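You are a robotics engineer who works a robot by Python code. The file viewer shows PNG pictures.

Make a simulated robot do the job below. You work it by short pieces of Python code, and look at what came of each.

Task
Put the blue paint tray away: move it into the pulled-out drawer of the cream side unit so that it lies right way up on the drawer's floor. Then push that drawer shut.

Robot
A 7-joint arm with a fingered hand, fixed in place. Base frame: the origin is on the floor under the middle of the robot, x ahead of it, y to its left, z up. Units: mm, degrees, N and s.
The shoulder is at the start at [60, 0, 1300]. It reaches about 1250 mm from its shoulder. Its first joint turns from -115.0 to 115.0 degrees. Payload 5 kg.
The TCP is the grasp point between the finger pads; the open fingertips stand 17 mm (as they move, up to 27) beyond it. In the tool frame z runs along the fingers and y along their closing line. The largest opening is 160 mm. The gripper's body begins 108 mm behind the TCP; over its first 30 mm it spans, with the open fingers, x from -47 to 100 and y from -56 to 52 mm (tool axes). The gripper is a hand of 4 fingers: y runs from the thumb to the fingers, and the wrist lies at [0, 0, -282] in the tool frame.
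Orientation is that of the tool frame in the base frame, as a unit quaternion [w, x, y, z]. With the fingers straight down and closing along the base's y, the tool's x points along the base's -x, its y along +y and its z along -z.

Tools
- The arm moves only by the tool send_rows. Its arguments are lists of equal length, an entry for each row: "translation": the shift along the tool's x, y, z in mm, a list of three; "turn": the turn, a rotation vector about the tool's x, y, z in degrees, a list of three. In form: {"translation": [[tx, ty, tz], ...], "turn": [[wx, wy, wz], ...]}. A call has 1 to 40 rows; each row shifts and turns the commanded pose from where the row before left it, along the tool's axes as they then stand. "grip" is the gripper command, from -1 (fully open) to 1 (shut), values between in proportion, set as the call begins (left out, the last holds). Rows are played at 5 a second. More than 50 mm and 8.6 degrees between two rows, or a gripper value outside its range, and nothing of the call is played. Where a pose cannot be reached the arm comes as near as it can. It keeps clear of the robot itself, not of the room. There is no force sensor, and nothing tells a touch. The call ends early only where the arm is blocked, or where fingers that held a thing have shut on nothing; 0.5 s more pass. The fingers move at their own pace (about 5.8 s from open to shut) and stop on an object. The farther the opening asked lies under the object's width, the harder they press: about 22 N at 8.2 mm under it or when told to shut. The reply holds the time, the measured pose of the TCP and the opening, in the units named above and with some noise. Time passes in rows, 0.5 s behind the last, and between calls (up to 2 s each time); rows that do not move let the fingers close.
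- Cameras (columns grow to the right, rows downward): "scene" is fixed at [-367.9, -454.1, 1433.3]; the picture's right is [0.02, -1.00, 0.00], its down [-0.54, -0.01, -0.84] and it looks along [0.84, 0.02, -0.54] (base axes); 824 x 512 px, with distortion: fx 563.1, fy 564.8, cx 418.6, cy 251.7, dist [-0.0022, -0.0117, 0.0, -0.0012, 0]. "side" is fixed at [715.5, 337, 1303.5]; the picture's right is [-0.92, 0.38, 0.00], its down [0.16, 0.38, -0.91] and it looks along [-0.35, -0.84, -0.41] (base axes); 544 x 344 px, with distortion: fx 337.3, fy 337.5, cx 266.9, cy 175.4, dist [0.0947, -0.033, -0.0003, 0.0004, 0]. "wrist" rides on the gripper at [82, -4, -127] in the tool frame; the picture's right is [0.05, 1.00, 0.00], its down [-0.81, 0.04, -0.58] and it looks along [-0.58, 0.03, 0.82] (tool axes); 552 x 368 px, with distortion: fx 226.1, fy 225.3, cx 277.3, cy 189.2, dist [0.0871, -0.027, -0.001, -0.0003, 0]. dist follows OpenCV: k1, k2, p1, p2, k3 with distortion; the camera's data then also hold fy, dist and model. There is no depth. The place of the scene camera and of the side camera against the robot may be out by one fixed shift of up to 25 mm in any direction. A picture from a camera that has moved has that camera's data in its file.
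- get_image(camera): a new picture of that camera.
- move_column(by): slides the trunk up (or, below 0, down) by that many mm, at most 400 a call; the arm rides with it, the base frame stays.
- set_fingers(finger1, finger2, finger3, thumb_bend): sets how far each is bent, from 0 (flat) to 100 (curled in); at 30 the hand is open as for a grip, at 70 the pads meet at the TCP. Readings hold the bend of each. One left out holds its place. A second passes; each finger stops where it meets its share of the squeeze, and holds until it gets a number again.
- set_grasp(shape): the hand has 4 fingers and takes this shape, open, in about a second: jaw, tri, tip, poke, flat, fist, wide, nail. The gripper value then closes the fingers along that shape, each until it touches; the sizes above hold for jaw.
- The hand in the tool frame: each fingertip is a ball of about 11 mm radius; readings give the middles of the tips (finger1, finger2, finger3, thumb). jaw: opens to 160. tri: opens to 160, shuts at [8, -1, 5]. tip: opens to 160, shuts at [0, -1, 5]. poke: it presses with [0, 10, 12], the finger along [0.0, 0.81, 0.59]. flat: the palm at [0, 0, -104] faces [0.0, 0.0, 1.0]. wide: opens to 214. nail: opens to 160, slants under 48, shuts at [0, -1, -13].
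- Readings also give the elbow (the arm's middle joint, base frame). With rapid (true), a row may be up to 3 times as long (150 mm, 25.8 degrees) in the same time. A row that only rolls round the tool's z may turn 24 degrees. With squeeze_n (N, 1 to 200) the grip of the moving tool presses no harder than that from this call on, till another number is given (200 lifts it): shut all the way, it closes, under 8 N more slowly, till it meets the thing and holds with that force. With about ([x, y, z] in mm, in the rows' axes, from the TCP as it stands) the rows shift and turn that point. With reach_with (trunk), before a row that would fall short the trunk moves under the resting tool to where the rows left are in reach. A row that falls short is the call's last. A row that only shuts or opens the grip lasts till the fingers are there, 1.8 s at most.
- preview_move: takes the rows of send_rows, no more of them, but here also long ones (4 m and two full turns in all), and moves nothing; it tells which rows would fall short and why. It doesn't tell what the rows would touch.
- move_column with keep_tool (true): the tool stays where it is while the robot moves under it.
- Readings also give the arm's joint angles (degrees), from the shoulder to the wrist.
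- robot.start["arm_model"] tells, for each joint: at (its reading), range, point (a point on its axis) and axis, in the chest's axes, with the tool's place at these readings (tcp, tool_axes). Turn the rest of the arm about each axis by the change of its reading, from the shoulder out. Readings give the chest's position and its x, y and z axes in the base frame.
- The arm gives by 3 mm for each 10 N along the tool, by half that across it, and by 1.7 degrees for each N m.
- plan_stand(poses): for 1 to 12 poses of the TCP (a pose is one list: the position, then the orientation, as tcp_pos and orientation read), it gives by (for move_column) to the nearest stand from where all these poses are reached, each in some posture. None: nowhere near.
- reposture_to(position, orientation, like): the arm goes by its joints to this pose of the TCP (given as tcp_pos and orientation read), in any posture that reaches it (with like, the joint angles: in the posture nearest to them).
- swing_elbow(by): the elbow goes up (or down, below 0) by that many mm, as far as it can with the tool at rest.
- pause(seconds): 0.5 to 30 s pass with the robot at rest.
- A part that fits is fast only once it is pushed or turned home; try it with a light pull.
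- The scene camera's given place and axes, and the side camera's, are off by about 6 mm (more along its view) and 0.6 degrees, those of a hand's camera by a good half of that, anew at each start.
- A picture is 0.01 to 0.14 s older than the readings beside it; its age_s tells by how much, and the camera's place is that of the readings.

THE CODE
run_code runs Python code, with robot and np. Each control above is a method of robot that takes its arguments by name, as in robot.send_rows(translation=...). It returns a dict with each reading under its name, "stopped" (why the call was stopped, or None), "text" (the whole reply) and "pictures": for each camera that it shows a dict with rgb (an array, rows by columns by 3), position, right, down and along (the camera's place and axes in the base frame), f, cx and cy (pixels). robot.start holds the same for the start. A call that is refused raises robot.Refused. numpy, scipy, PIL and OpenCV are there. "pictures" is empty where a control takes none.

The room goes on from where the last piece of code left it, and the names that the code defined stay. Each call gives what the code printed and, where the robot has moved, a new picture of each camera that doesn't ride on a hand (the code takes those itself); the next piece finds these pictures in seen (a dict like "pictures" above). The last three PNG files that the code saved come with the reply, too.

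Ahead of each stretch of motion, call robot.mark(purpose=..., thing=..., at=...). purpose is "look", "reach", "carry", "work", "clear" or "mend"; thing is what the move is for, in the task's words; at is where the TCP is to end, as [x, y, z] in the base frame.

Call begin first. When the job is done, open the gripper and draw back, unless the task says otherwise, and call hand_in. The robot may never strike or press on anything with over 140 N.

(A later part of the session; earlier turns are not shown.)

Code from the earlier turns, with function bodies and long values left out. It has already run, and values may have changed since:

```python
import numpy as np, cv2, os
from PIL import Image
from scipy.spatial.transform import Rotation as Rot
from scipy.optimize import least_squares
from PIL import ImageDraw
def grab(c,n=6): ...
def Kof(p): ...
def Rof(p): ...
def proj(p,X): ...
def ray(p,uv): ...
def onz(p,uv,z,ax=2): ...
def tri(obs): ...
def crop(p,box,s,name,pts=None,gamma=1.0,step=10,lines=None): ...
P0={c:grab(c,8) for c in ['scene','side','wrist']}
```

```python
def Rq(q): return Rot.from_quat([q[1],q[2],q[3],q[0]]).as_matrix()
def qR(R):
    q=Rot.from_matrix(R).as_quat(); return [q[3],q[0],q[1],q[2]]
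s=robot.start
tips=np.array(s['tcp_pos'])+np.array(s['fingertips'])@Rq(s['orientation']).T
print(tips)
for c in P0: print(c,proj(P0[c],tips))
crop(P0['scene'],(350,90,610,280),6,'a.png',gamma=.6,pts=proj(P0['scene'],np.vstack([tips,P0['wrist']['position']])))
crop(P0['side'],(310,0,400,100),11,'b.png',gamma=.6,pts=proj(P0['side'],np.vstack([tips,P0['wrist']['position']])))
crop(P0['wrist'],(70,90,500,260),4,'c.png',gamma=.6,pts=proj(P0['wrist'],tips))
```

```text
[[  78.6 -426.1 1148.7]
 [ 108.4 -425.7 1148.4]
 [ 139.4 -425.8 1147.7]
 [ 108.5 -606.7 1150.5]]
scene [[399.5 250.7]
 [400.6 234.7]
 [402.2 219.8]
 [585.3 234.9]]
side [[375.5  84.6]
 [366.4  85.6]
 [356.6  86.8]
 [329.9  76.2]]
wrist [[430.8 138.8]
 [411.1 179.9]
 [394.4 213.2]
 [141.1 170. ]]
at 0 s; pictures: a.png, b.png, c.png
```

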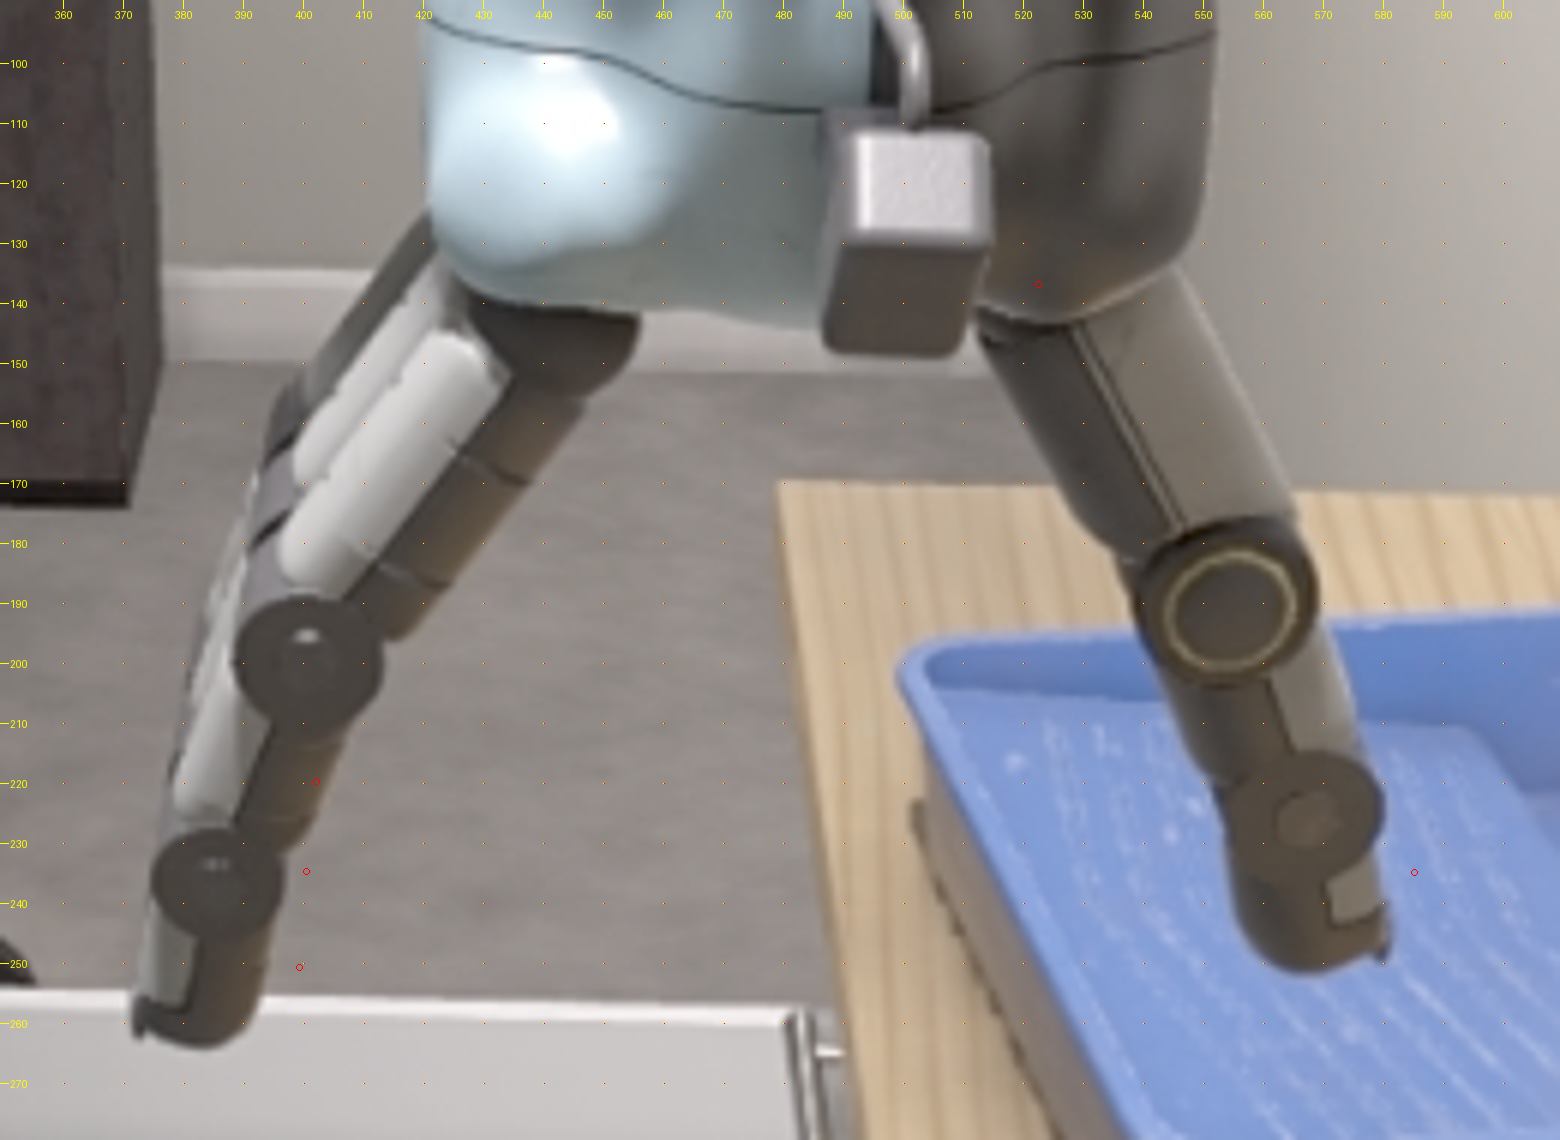

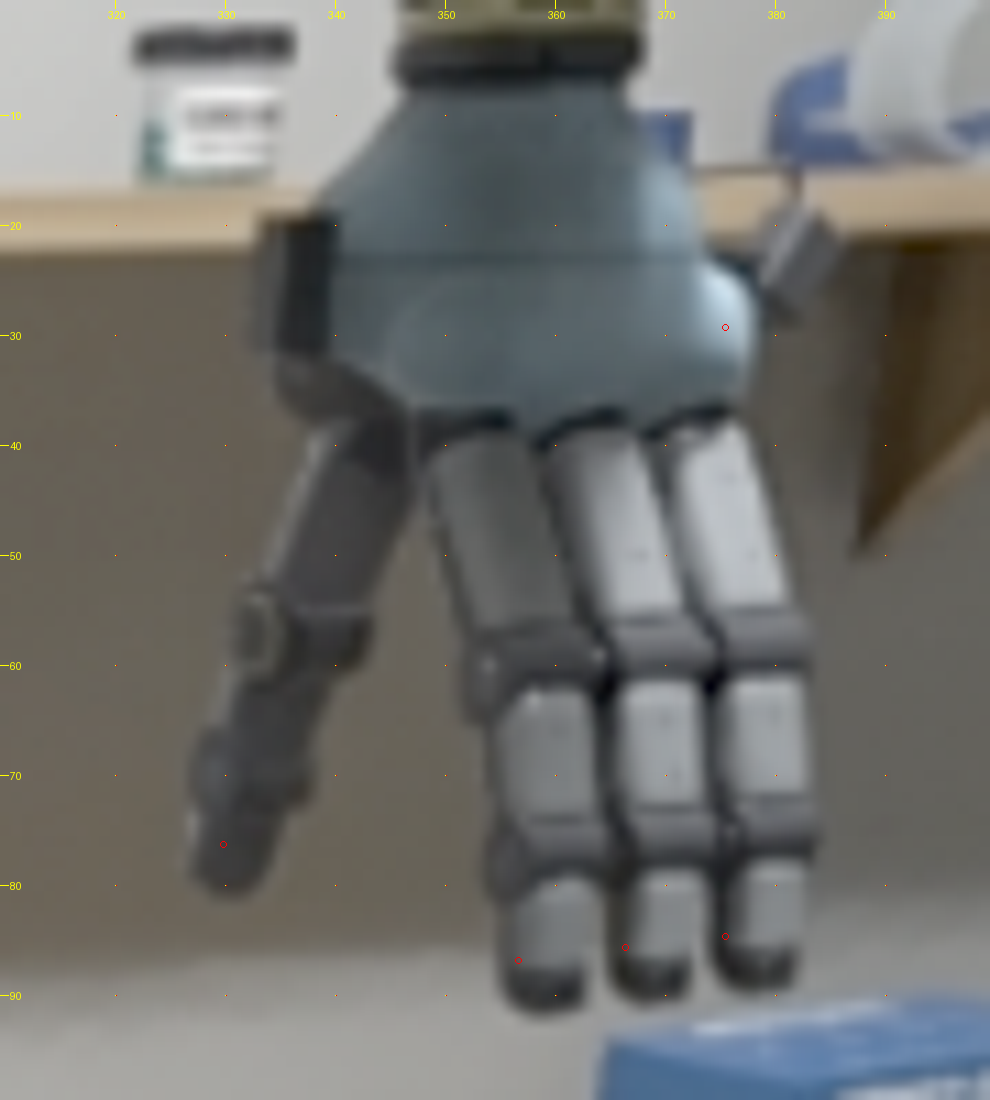

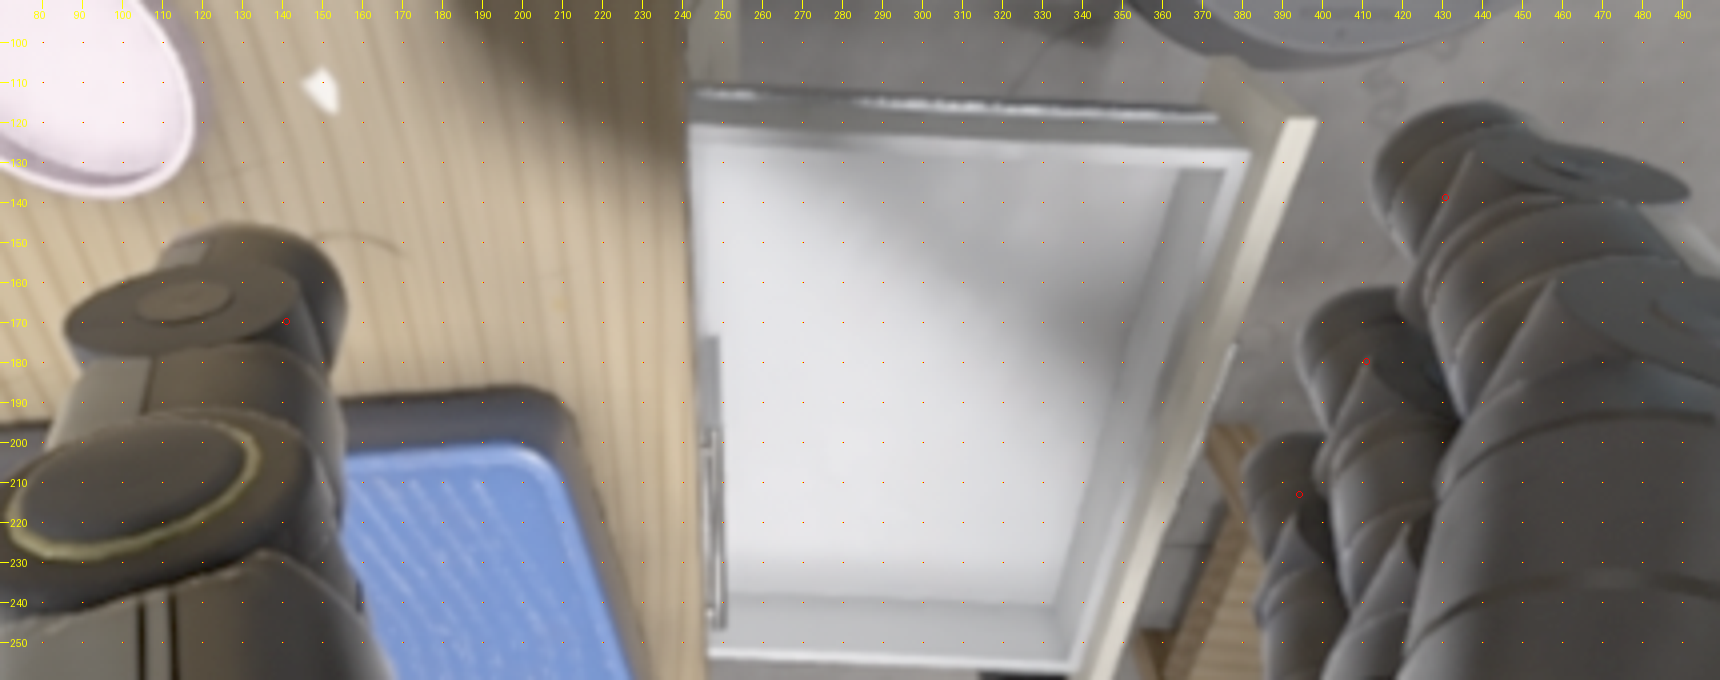

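```python
obs={
'ctr_corner':dict(scene=(479.2,169.5),side=(93.3,195.5),wrist=(247.4,315.3)),
'white':dict(scene=(618,384.6),side=(297,145),wrist=(150,112)),
'green1':dict(scene=(538,477),side=(349.5,150.5)),
'green1tip':dict(scene=(538.8,467),wrist=(218.5,16)),
'green2':dict(scene=(761,330),wrist=(28.5,166.5)),
'green3':dict(scene=(655.5,178),side=(106,146.3)),
'df_no':dict(scene=(264,436),side=(370.5,272.5),wrist=(398.8,119.2)),
'df_ni':dict(scene=(275.3,436.3),side=(366.5,268.7),wrist=(391,118.8)),
'df_fo':dict(scene=(328,236.6),wrist=(344,269.5)),
'df_fi':dict(scene=(334.5,236.8),wrist=(339,269.3)),
'df_nob':dict(scene=(275.5,490),side=(365.3,314.7)),
'in_near':dict(scene=(291.5,427),wrist=(376,131.5)),
'in_far':dict(scene=(337.5,257),wrist=(335,255.5)),
'floor_far':dict(scene=(340,281.3),wrist=(333,241)),
'h1_near':dict(scene=(490,321),side=(249,199.3),wrist=(248,196.5)),
'h1_far':dict(scene=(482.5,258.5),side=(184.8,212),wrist=(249.5,246.5)),
'h2_near':dict(scene=(276,374.7),side=(308.3,330.2)),
}
fixed=[(tips[0],dict(scene=(383.3,253.3),side=(378.3,85.5))),(tips[1],dict(side=(368.7,86.5))),(tips[2],dict(side=(359,87.7))),(tips[3],dict(scene=(567,239.5),side=(330.3,77.3)))]
def adj(p,dt,dr):
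    q=dict(p); R=Rot.from_rotvec(np.radians(dr)).as_matrix()
    q['position']=p['position']+dt
    for k in ['right','down','along']: q[k]=R@p[k]
    return q
names=list(obs)
def cams(x):
    return dict(scene=adj(P0['scene'],x[0:3]+x[3:6],x[6:9]),side=adj(P0['side'],x[0:3]+x[9:12],x[12:15]),wrist=adj(P0['wrist'],x[15:18],x[18:21]))
def res(x):
    C=cams(x); X=dict(zip(names,x[21:].reshape(-1,3))); r=[x[0:3]/14,x[3:6]/4.5,x[6:9]/.4,x[9:12]/4.5,x[12:15]/.4,x[15:18]/2.5,x[18:21]/.25]
    for n in names:
        for c,uv in obs[n].items(): r.append((proj(C[c],X[n])[0]-uv)/.6)
    for Y,o in fixed:
        for c,uv in o.items(): r.append((proj(C[c],Y)[0]-uv)/(1.5 if c=='scene' else .8))
    for grp in [['ctr_corner','white','green1','green1tip','green2','green3'],['df_no','df_ni','df_fo','df_fi'],['in_near','in_far'],['h1_near','h1_far']]:
        z=np.array([X[n][2] for n in grp]); r.append((z-z.mean())/.5)
    r.append((X['df_no']-X['df_nob'])[:2]); r.append((X['in_far']-X['floor_far'])[:2])
    return np.concatenate(r)
x0=np.concatenate([np.zeros(21)]+[tri([(P0[c],uv) for c,uv in obs[n].items()])[0] for n in names])
S=least_squares(res,x0,loss='soft_l1'); x=S.x; C=cams(x); XB=x.copy()
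print(S.cost); print(np.array2string(x[:21].reshape(-1,3),precision=2))
L=dict(zip(names,x[21:].reshape(-1,3)))
for n in names: print(n,L[n],[(proj(C[c],L[n])[0]-uv).round(1).tolist() for c,uv in obs[n].items()])
for Y,o in fixed: print([(proj(C[c],Y)[0]-uv).round(1).tolist() for c,uv in o.items()])
```

```text
11.243842462672813
[[ -4.25 -17.4    6.82]
 [ -1.19   0.46   2.16]
 [ -0.33   0.19   0.33]
 [  0.74  -1.69  -1.38]
 [  0.08  -0.4   -0.23]
 [  4.77   1.04  -0.82]
 [  0.04  -0.1    0.04]]
ctr_corner [ 820.4 -579.7  900.2] [[-0.1, 0.2], [0.0, -0.1], [-0.2, 0.2]]
white [ 158.2 -720.3  900.2] [[0.1, -0.2], [-0.0, 0.1], [0.1, -0.2]]
green1 [  16.8 -594.8  900.2] [[0.1, -0.1], [0.5, -0.0]]
green1tip [  29.1 -597.3  900.3] [[-0.1, 0.2], [-0.1, 0.1]]
green2 [ 274.2 -961.9  900.2] [[0.0, -0.1], [0.0, -0.1]]
green3 [ 793.  -974.5  900.3] [[0.1, -0.1], [0.1, 0.4]]
df_no [ 203.8 -217.5  723.6] [[0.0, -0.2], [0.4, 0.5], [-0.2, 0.1]]
df_ni [ 203.5 -235.3  723.5] [[0.0, 0.1], [-0.1, -0.1], [0.2, 0.1]]
df_fo [ 803.1 -218.7  723.5] [[-0.3, -0.2], [-0.6, -0.3]]
df_fi [ 803.1 -235.7  723.5] [[0.1, -0.3], [0.2, -0.4]]
df_nob [ 204.  -217.2  584.9] [[0.1, 0.1], [0.0, -0.2]]
in_near [ 247.1 -247.5  693.5] [[-0.0, 0.1], [-0.1, 0.1]]
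in_far [ 758.7 -248.1  693.5] [[0.3, -0.1], [1.5, -0.2]]
floor_far [ 758.6 -248.1  620.8] [[-0.1, 0.1], [-0.3, 0.1]]
h1_near [ 401.1 -579.3  799.9] [[-0.0, 0.5], [-0.5, -0.6], [0.3, 0.1]]
h1_far [ 601.3 -579.3  799.8] [[-0.1, 0.4], [-0.2, -0.4], [0.1, 0.2]]
h2_near [ 403.2 -178.8  654.3] [[-0.0, 0.0], [-0.1, -0.0]]
[[-0.0, -0.2], [-0.4, 0.2]]
[[-0.0, 0.3]]
[[-0.2, 0.4]]
[[-0.3, -0.6], [0.7, -0.3]]
at 0 s; pictures: none, as the robot has not moved
```

```python
def bluemask(p):
    a=p['rgb'].astype(float); return (a[...,2]-a[...,0])
# rim middle-line points
rim={'scene':dict(near=[(560,282.8),(600,279.6),(650,276),(700,272.8),(735,270.5)],far=[(515,196.6),(535,195.5),(590,192.4),(620,190.8),(650,189.4)],front=[(505.5,210),(516.5,233),(528,257),(536,273)],back=[(680,198.5),(700,216),(720,234),(740,252.5)]),
'side':dict(near=[(235,120.3),(250,128.2),(265,135.8)],far=[(166,132.7),(175,141),(186,151)],front=[(205,153.8),(222,150),(242,145.7),(260,141.8)],back=[(170,125.6),(200,121.6),(220,119)]),
'wrist':dict(near=[(40,213.8),(60,212.5),(165,204.8),(190,203)],far=[(185,292.2),(220,289.8)],front=[(211,220),(218,240),(224.5,260),(231,277)],back=[(30,230),(45,245),(58,258)])}
def trayres(t):
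    cx,cy,a,hw,hl,z=t; a=np.radians(a); u=np.array([np.cos(a),np.sin(a),0]); v=np.array([-np.sin(a),np.cos(a),0]); c0=np.array([cx,cy,z]); r=[]
    for c in rim:
        for k,pts in rim[c].items():
            o,d={'near':(c0-hw*u,v),'far':(c0+hw*u,v),'front':(c0+hl*v,u),'back':(c0-hl*v,u)}[k]
            n=np.cross(o-C[c]['position'],d); n/=np.linalg.norm(n)
            for uv in pts: r.append(ray(C[c],uv)@n*C[c]['f'])
    return np.array(r)
T=least_squares(trayres,[450,-780,5,140,160,965]); print(T.x,T.fun)
cx,cy,ta,hw,hl,zr=T.x; a=np.radians(ta); tu=np.array([np.cos(a),np.sin(a),0]); tv=np.array([-np.sin(a),np.cos(a),0]); tc=np.array([cx,cy,900.])
def W(u,v,z): return tc+u*tu+v*tv+np.array([0,0,z])
def Tl(X): d=np.array(X)-tc; return np.array([d@tu,d@tv,d[2]])
print('corners',[W(i*hw,j*hl,zr-900) for i in (-1,1) for j in (-1,1)])
print('floor back far corner',Tl(onz(C['scene'],(656,220),903)),'far floor edge',Tl(onz(C['scene'],(610,222),903)),'back floor edge',Tl(onz(C['scene'],(700,265),903)))
print('side: floor back near corner',Tl(onz(C['side'],(226.5,133),903)),Tl(onz(C['side'],(180,141),903)))
print('outer bottom near',Tl(onz(C['scene'],(600,309),900)),Tl(onz(C['scene'],(725,299),900)))
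print('outer bottom front',Tl(onz(C['side'],(198,171.5),900)),Tl(onz(C['side'],(265,157),900)))
def onplane(p,uv,o,n):
    d=ray(p,uv); return p['position']+d*((o-p['position'])@n)/(d@n)
print('ramp end far',Tl(onplane(C['scene'],(595,211),W(hw-8,0,0),tu)),'ramp start far',Tl(onplane(C['scene'],(507,204),W(hw-4,0,0),tu)))
print('ramp end near',Tl(onplane(C['side'],(246,136),W(-hw+8,0,0),tu)))
print('drawer back floor',onz(C['side'],(272.5,215.5),621),onz(C['side'],(135,246.5),621))
print('floor near edge',onz(C['side'],(305,252),247,0),onz(C['side'],(272.5,215.5),247,0),onz(C['side'],(326,278),247,0))
print('counter edge',[onz(C['scene'],uv,900) for uv in [(497.5,300),(527,510)]],[onz(C['wrist'],uv,900) for uv in [(234,10),(243,180)]])
print('top drawer front',onz(C['side'],(115,240.3),803,0),onz(C['side'],(297.5,201.5),204,0),onz(C['side'],(188.8,205),800),onz(C['side'],(238.5,195.3),800),onz(C['side'],(123,281),803,0))
print('bottles',onz(C['scene'],(745,240),900),onz(C['scene'],(790,261),900),onz(C['scene'],(706,196),900),onz(C['scene'],(740,211),900))
```

```text
[ 449.7 -781.     8.2  136.4  167.5  964.1] [-0.4  0.2  0.5  0.4  0.4 -0.4 -0.3  0.1  0.3  0.2  0.1 -0.5 -1.  -1.1 -0.4  0.2  0.4  0.4 -0.1  0.1  0.1 -0.2  0.1  0.3 -0.5 -0.   0.4  0.7  0.2 -0.1 -0.4
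 -0.3 -0.2 -0.3 -0.2 -0.   0.   0.9  0.8  1.1  0.5 -0.4 -0.3 -0.2]
corners [array([ 338.5, -966.2,  964.1]), array([ 290.9, -634.6,  964.1]), array([ 608.6, -927.4,  964.1]), array([ 560.9, -595.8,  964.1])]
floor back far corner [ 125.  -148.6    3. ] far floor edge [126.9 -55.6   3. ] back floor edge [ -32.1 -151.4    3. ]
side: floor back near corner [-120.2 -162.9    3. ] [  71.3 -161.3    3. ]
outer bottom near [-125.8   64.8    0. ] [-123.1 -143.2    0. ]
outer bottom front [114.  139.7   0. ] [-119.8  142.2    0. ]
ramp end far [128.4 -21.3  28.2] ramp start far [132.4 151.6  50.6]
ramp end near [-128.4   -8.    31. ]
drawer back floor [ 252.8 -726.5  621. ] [ 755.  -730.2  621. ]
floor near edge [ 247.  -474.7  620.9] [ 247.  -739.7  612.3] [ 247.  -347.   616.9]
counter edge [array([ 333.1, -578.3,  900. ]), array([ -23. , -577.4,  900. ])] [array([  21.8, -576.7,  900. ]), array([ 282.5, -576.6,  900. ])]
top drawer front [ 803.  -668.6  699.7] [ 204.  -616.4  728.1] [ 582.4 -614.   800. ] [ 422.9 -613.7  800. ] [ 803.  -647.4  560.1]
bottles [  530.7 -1055.    900. ] [  462.4 -1102.8   900. ] [  708.2 -1053.6   900. ] [  644.  -1096.6   900. ]
at 0 s; pictures: none, as the robot has not moved
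```

```python
from scipy.spatial.transform import Slerp
from scipy.interpolate import CubicSpline, PchipInterpolator
Z=np.array([0,0,1.])
def Rz(d): return Rot.from_euler('z',d,degrees=True).as_matrix()
def Rx(d): return Rot.from_euler('x',d,degrees=True).as_matrix()
def Ry(d): return Rot.from_euler('y',d,degrees=True).as_matrix()
Rd=Rq([0,0,1,0])
def ori(yaw,lean): return Rz(yaw)@Rx(-lean)@Rd   # lean: wrist leans toward the fingers' side
cmd=[np.array(robot.start['tcp_pos'],float),Rd.copy()]
def rows(poses,start=None):
    p,R=start or cmd; tr=[];tu_=[]
    for q,Q in poses:
        tr.append((R.T@(q-p)).tolist()); tu_.append(np.degrees(Rot.from_matrix(R.T@Q).as_rotvec()).tolist()); p,R=q,Q
    return dict(translation=tr,turn=tu_)
def lim(r): return np.linalg.norm(r['translation'],axis=1).max(),np.linalg.norm(r['turn'],axis=1).max()
def go(poses,**kw):
    global last
    r=rows(poses); last=robot.send_rows(**r,**kw); print(last['text'])
    cmd[0],cmd[1]=np.array(poses[-1][0],float),poses[-1][1].copy()
    print('stopped',last['stopped'],'err',np.array(last['tcp_pos'])-cmd[0],np.degrees(Rot.from_matrix(Rq(last['orientation'])@cmd[1].T).as_rotvec()))
    return last
def ease(n): t=np.arange(1,n+1)/n; return t*t*(3-2*t)
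def bez(P,s):
    P=[np.array(p,float) for p in P]
    while len(P)>1: P=[(1-s)*a+s*b for a,b in zip(P[:-1],P[1:])]
    return P[0]
Rg=ori(90+ta,7.5); print(Rg.round(3).tolist())
G=W(-129,-48,32); PG=G-Rg[:,2]*100
print(G,PG)
seq=[(PG,Rg),(G,Rg),(G+Z*60,Rg),(np.array([455,-270,990.]),ori(0,7.5)),(np.array([455,-300,653.]),ori(0,7.5)),(np.array([455,-280,790.]),ori(0,7.5)),(np.array([500,-180,700.]),ori(0,60)),(np.array([500,-595,700.]),ori(0,60))]
print(robot.preview_move(**rows(seq))['text'])
def rect(w,l0,l1,z,F=W): return [F(-w,l0,z),F(w,l0,z),F(w,l1,z),F(-w,l1,z),F(-w,l0,z)]
ln=[rect(140,-171,171,64),rect(126,-155,152,0),[W(-128,-18,30),W(128,-18,30)]]
crop(C['scene'],(470,160,790,330),5,'a.png',gamma=.8,lines=ln)
crop(C['side'],(85,100,315,215),7,'b.png',gamma=.7,lines=ln)
```

```text
[[0.142, -0.981, 0.129], [-0.99, -0.141, 0.019], [0.0, -0.131, -0.991]]
[ 328.9 -846.9  932. ] [ 315.9 -848.7 1031.1]
would fall short: row 8 (row 8: the arm would meet the robot's body; short by 254.0 mm and 0.0 degrees; another posture of the arm reaches the last pose; with reach_with the robot looks for a place from which the rows are in reach)
fingertips at the last pose, as now bent (base frame): [[470.0, -557.0, 618.0], [500.0, -557.0, 618.0], [530.0, -557.0, 618.0], [500.0, -645.0, 777.0]]
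at 0 s; pictures: scene, side, a.png, b.png
```

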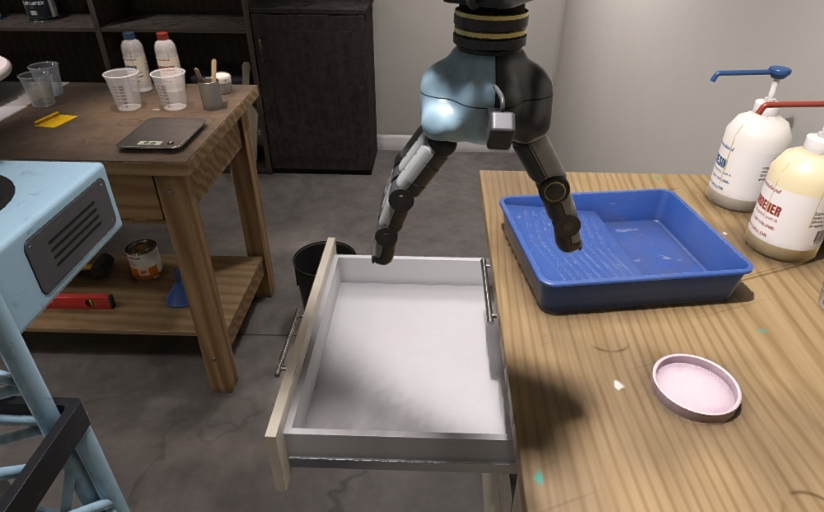

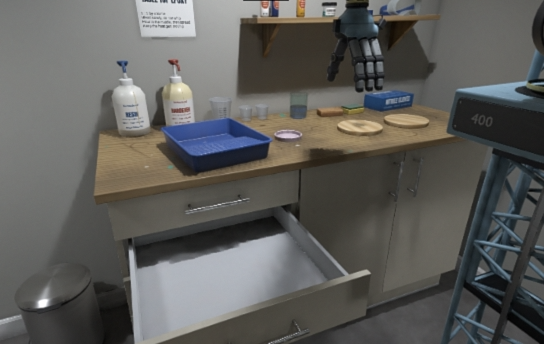

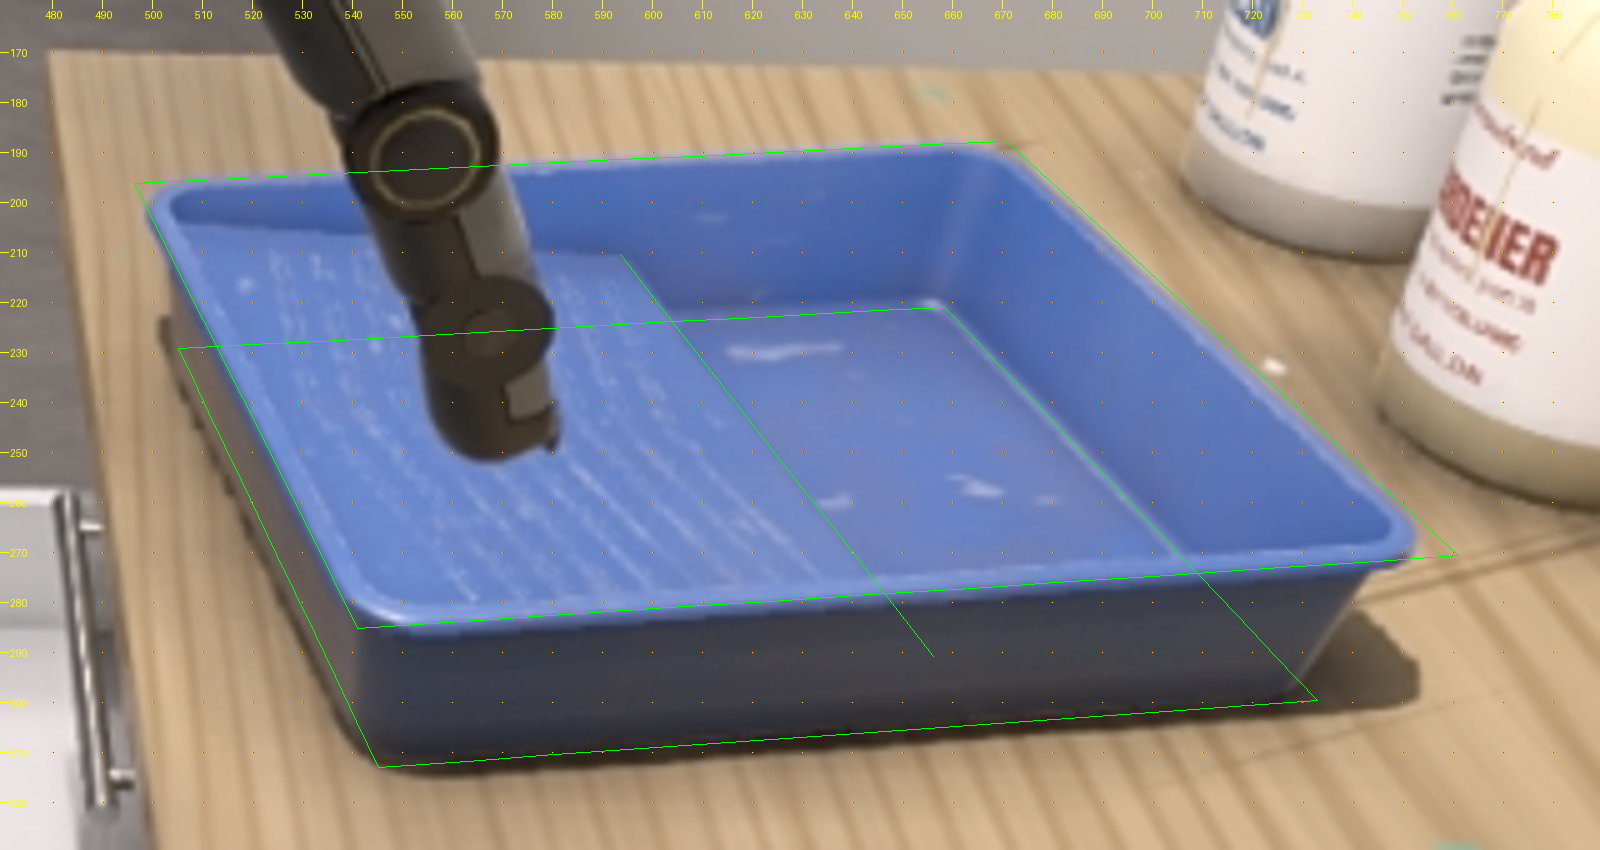

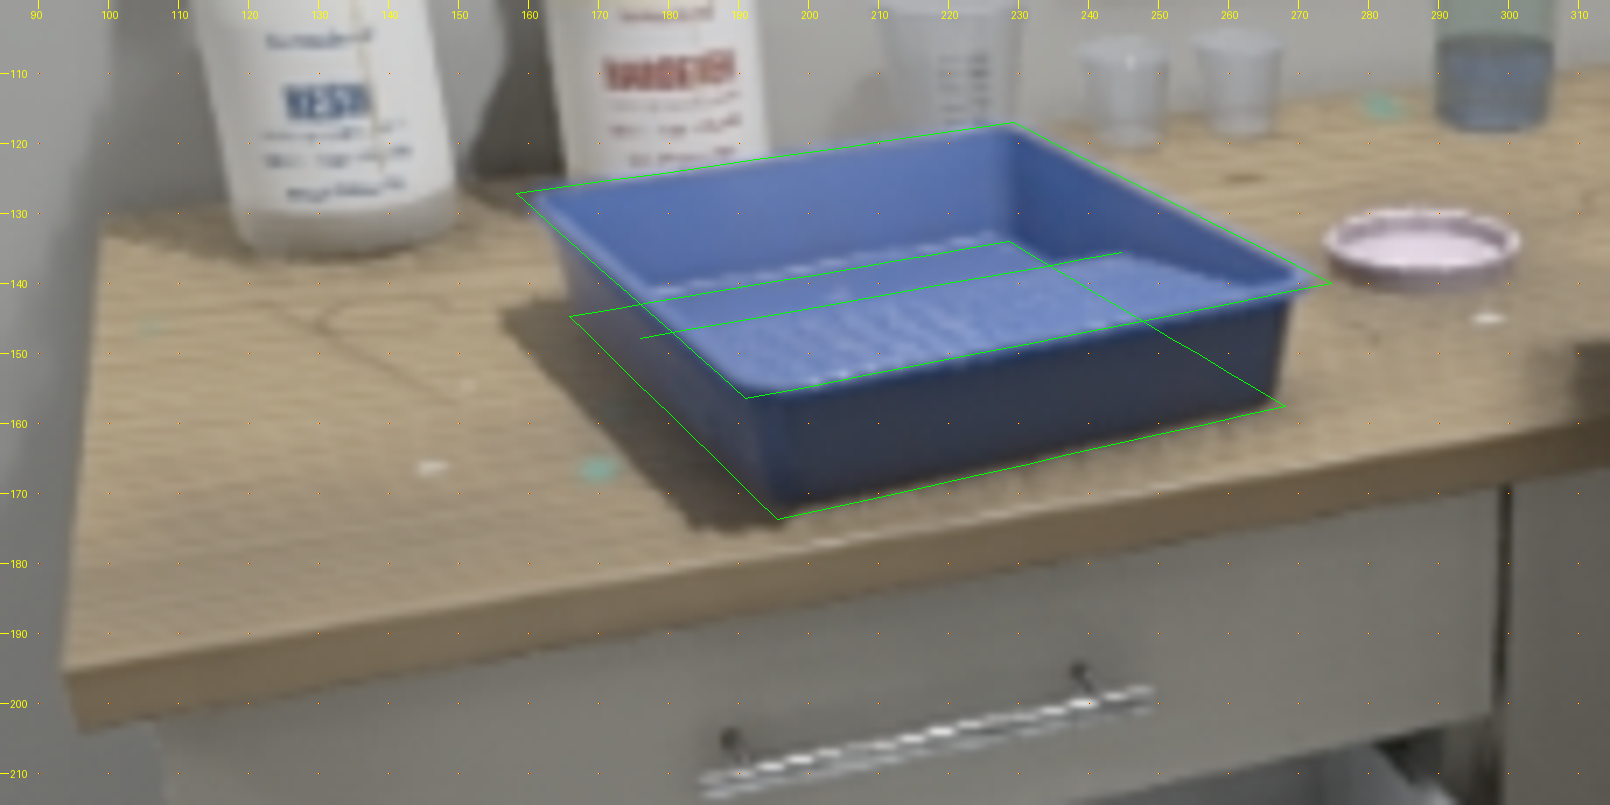

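```python
for yaw in (0,20,35):
  for lean in (35,45,55):
    for xx in (500,):
        s2=seq[:6]+[(np.array([xx,-160,720.]),ori(yaw,lean)),(np.array([xx,-595,700.]),ori(yaw,lean))]
        print(yaw,lean,xx,robot.preview_move(**rows(s2))['text'].split('\n')[0])
```

```text
0 35 500 every row is in reach
0 45 500 every row is in reach
0 55 500 would fall short: row 8 (row 8: the arm would meet the robot's body; short by 82.0 mm and 0.0 degrees; another posture of the arm reaches the last pose; with reach_with the robot looks for a place from which the rows are in reach)
20 35 500 every row is in reach
20 45 500 would fall short: row 8 (row 8: the arm would meet the robot's body; short by 417.0 mm and 0.0 degrees; another posture of the arm reaches the last pose; with reach_with the robot looks for a place from which the rows are in reach)
20 55 500 would fall short: row 7, 8 (row 7: the arm would meet the robot's body; short by 23.0 mm and 8.0 degrees; another posture of the arm reaches the last pose; with reach_with the robot looks for a place from which the rows are in reach)
35 35 500 every row is in reach
35 45 500 would fall short: row 7, 8 (row 7: the arm would meet the robot's body; short by 29.0 mm and 9.0 degrees; another posture of the arm reaches the last pose; with reach_with the robot looks for a place from which the rows are in reach)
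35 55 500 would fall short: row 7, 8 (row 7: the arm would meet the robot's body; short by 48.0 mm and 19.0 degrees; another posture of the arm reaches the last pose; with reach_with the robot looks for a place from which the rows are in reach)
at 0 s; pictures: scene, side
```

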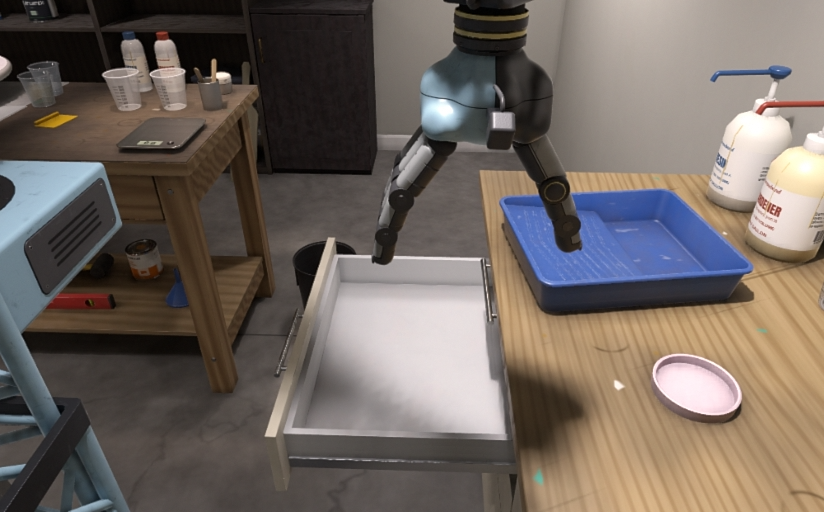

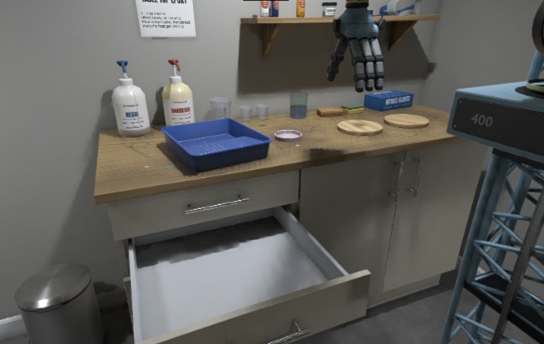

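```python
robot.mark(purpose='reach',thing='blue paint tray',at=G.tolist())
p0,R0=cmd[0].copy(),cmd[1].copy()
sl=Slerp([0,1],Rot.from_matrix([R0,Rg]))
poses=[(bez([p0,p0+np.array([70,-120,0]),PG-Rg[:,2]*90,PG],s),sl(s).as_matrix()) for s in ease(20)]
print(lim(rows(poses)))
go(poses,grip=0.45)
def wcam(n=6):
    p=grab('wrist',n); R=Rq(last['orientation'])@Rd.T
    return adj(p,R@XB[15:18],R@XB[18:21])
def fcam(c,n=6):
    p=dict(C[c]); p['rgb']=grab(c,n)['rgb']; return p
def tipsW(r=None):
    r=r or last; return np.array(r['tcp_pos'])+np.array(r['fingertips'])@Rq(r['orientation']).T
W1=wcam(); S1=fcam('scene'); D1=fcam('side'); last1=last
crop(W1,(0,0,552,368),3,'a.png',gamma=.8,lines=ln,step=20)
crop(S1,(560,60,824,330),4,'b.png',gamma=.7,pts=proj(S1,tipsW()))
crop(D1,(200,10,310,150),8,'c.png',gamma=.7,pts=proj(D1,tipsW()))
```

```text
(np.float64(38.05725384385755), np.float64(7.3547649554996175))
t: 4.5
tcp_pos: [315.3, -848.8, 1029.8]
orientation: [-0.048, 0.754, -0.654, 0.042]
gripper_width: 44.1
shape: jaw
bend: [59.0, 59.0, 59.0, 59.0]
fingertips: [[30.0, 32.0, 6.1], [0.1, 31.5, 6.2], [-30.1, 33.2, 6.3], [-0.2, -33.9, 3.3]]
joint angles: [63.5, 64.3, -26.8, 57.8, 35.2, 64.4, 79.6]
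elbow: [249.8, -426.0, 1480.3]
joints allow a turn about the tool's z of: [100.0, -280.0]
trunk travel left (down, up): [-655.0, 335.0]
chest position: [-1.1, -0.7, 1301.5]
chest axes: [[1.0, 0.0, 0.0001], [0.0, 1.0, 0.0001], [-0.0001, -0.0001, 1.0]]
stopped None err [-0.6 -0.1 -1.3] [-0.1  0.2 -0.1]
at 4 s; pictures: scene, side, a.png, b.png, c.png
```

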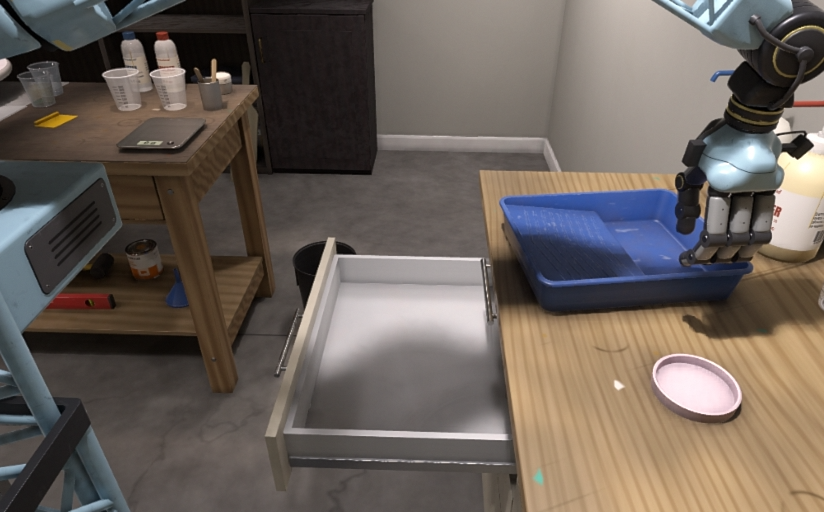

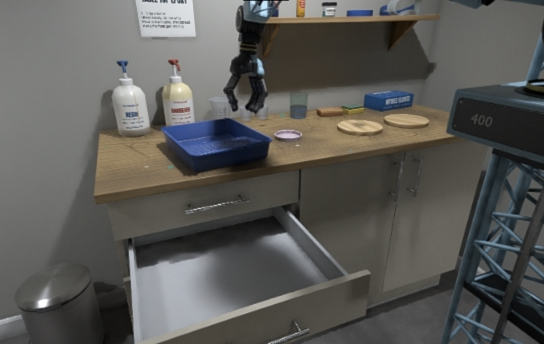

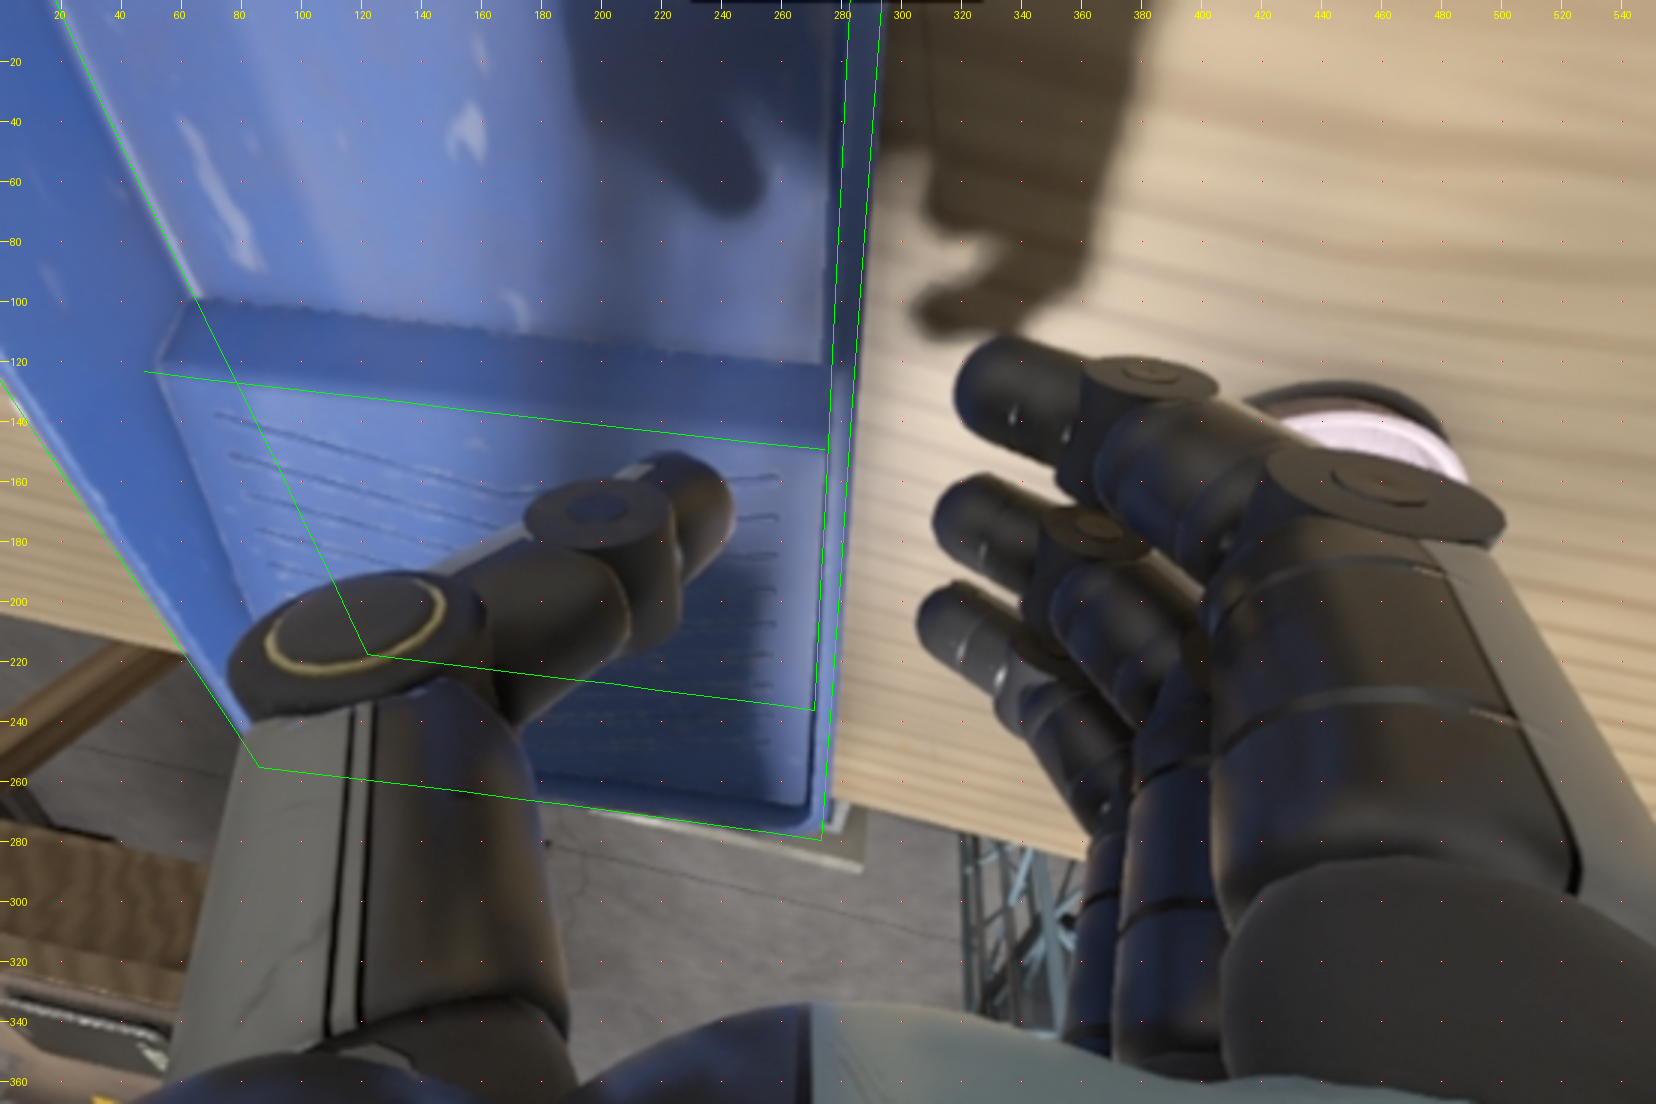

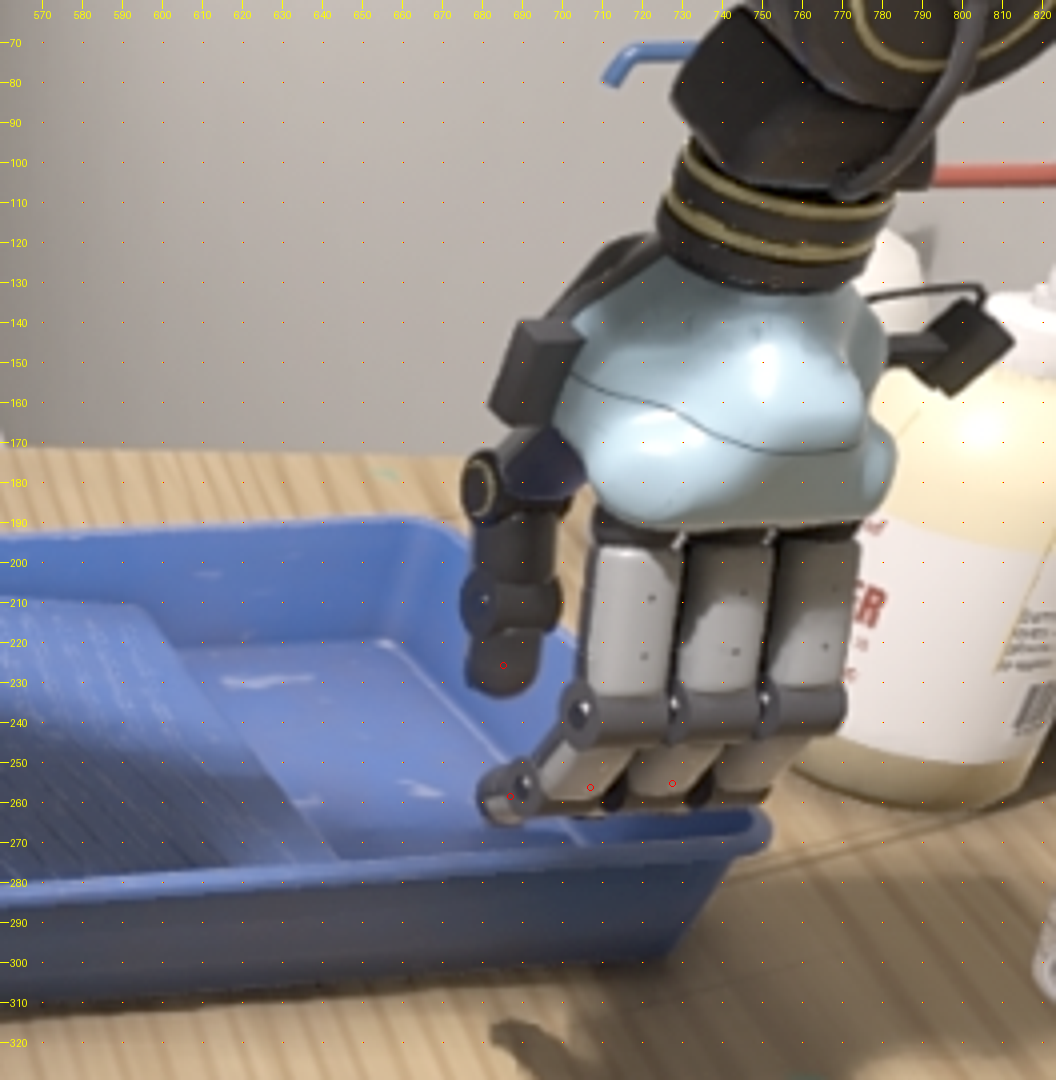

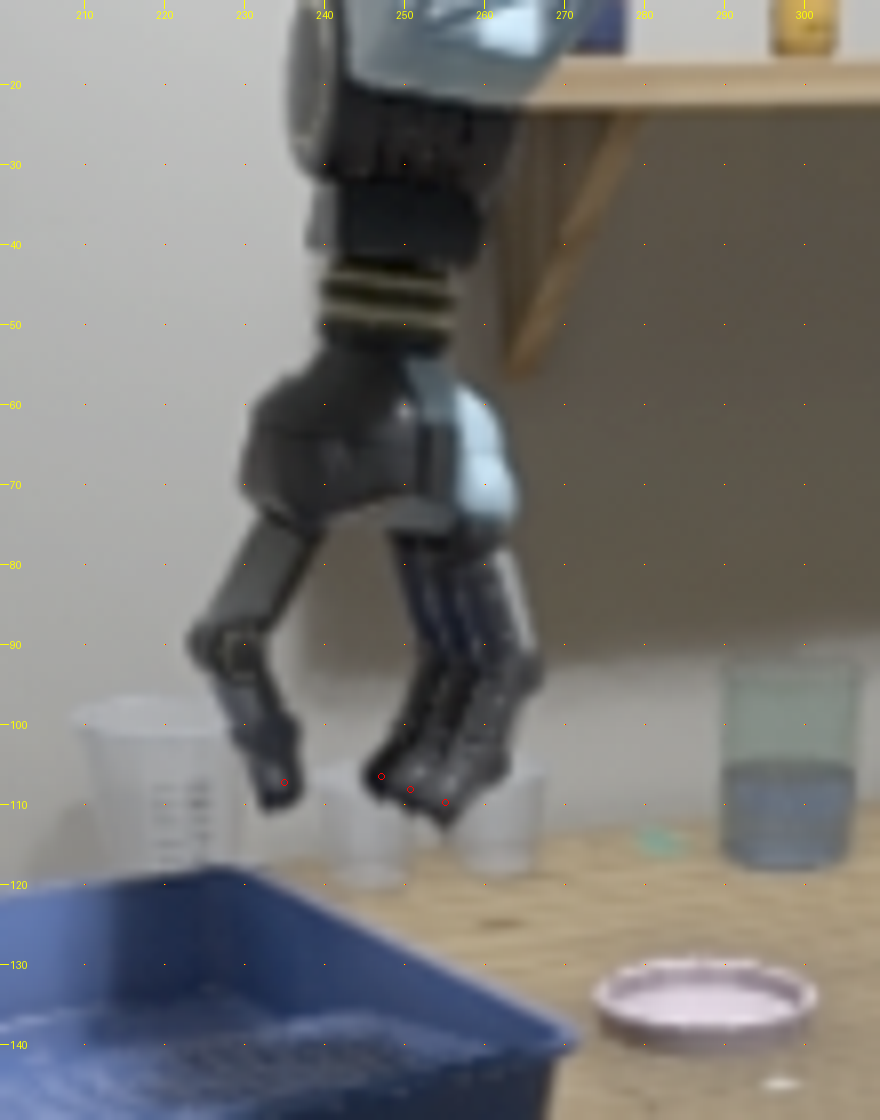

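```python
def toolpt(p,r,uv,x):
    R=Rq(r['orientation']); t=np.array(r['tcp_pos']); X=onplane(p,uv,t+R[:,0]*x,R[:,0]); return R.T@(X-t)
for nm,p,r,pts in [('open',C['wrist'],robot.start,[((463,132),42),((503,170),43),((115.5,164.5),13),((103,211),14)]),('59',W1,last1,[((383,124),42),((459,161),43),((198,169),13),((118,207),14)])]:
    print(nm,[toolpt(p,r,uv,x) for uv,x in pts])
R=Rd;t=np.array(robot.start['tcp_pos'])
for a_,b_ in [((463,132),(385.5,237.5)),((503,170),(400.5,201)),((115.5,164.5),(567,226.5)),((103,211),(554.3,191.3))]:
    X,e=tri([(C['wrist'],a_),(C['scene'],b_)]); print(R.T@(X-t),e)
print('step foot',[Tl(onz(W1,uv,903)) for uv in [(66,99),(170,110),(273,121)]])
print('step top',[Tl(onz(W1,uv,930)) for uv in [(53,121),(170,137),(272,149)]])
print('rim near',[Tl(onz(W1,uv,965)) for uv in [(294,20),(282,20),(286,150),(278,150),(279,240),(272,240)]])
print('floor edge',[Tl(onz(W1,uv,903)) for uv in [(276,60),(273,120)]])
crop(W1,(150,0,520,260),4,'a.png',gamma=.5,step=20)
```

```text
open [array([ 42. ,  78.9, -26.6]), array([ 43. ,  67.3, -62. ]), array([ 13. , -85.8, -18.9]), array([ 14. , -69.5, -56.2])]
59 [array([ 42. ,  49.5, -17.5]), array([ 43. ,  60.2, -56.4]), array([ 13. , -43.8, -19.5]), array([ 14. , -65.3, -54.3])]
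[ 38.8  86.6 -16.8] [[-0.8, -0.5], [-0.3, -0.4]]
[ 40.7  72.3 -56.5] [[-2.5, -2.0], [-0.5, -0.9]]
[ 12.4 -86.2 -17.2] [[1.6, -0.6], [0.6, -0.5]]
[ 14.5 -68.6 -55.6] [[2.8, -1.8], [0.7, -0.9]]
step foot [array([121. , -38.6,   3. ]), array([ -1.7, -39.9,   3. ]), array([-121.9,  -39.8,    3. ])]
step top [array([120. , -21.7,  30. ]), array([-10.7, -19. ,  30. ]), array([-125.6,  -18.2,   30. ])]
rim near [array([-141.5, -128.5,   65. ]), array([-133.5, -128.2,   65. ]), array([-143.2,  -35.3,   65. ]), array([-135.8,  -34.5,   65. ]), array([-143.5,   86.4,   65. ]), array([-134.9,   88.1,   65. ])]
floor edge [array([-122.5,  -98.8,    3. ]), array([-121.8,  -41. ,    3. ])]
at 4 s; pictures: a.png
```

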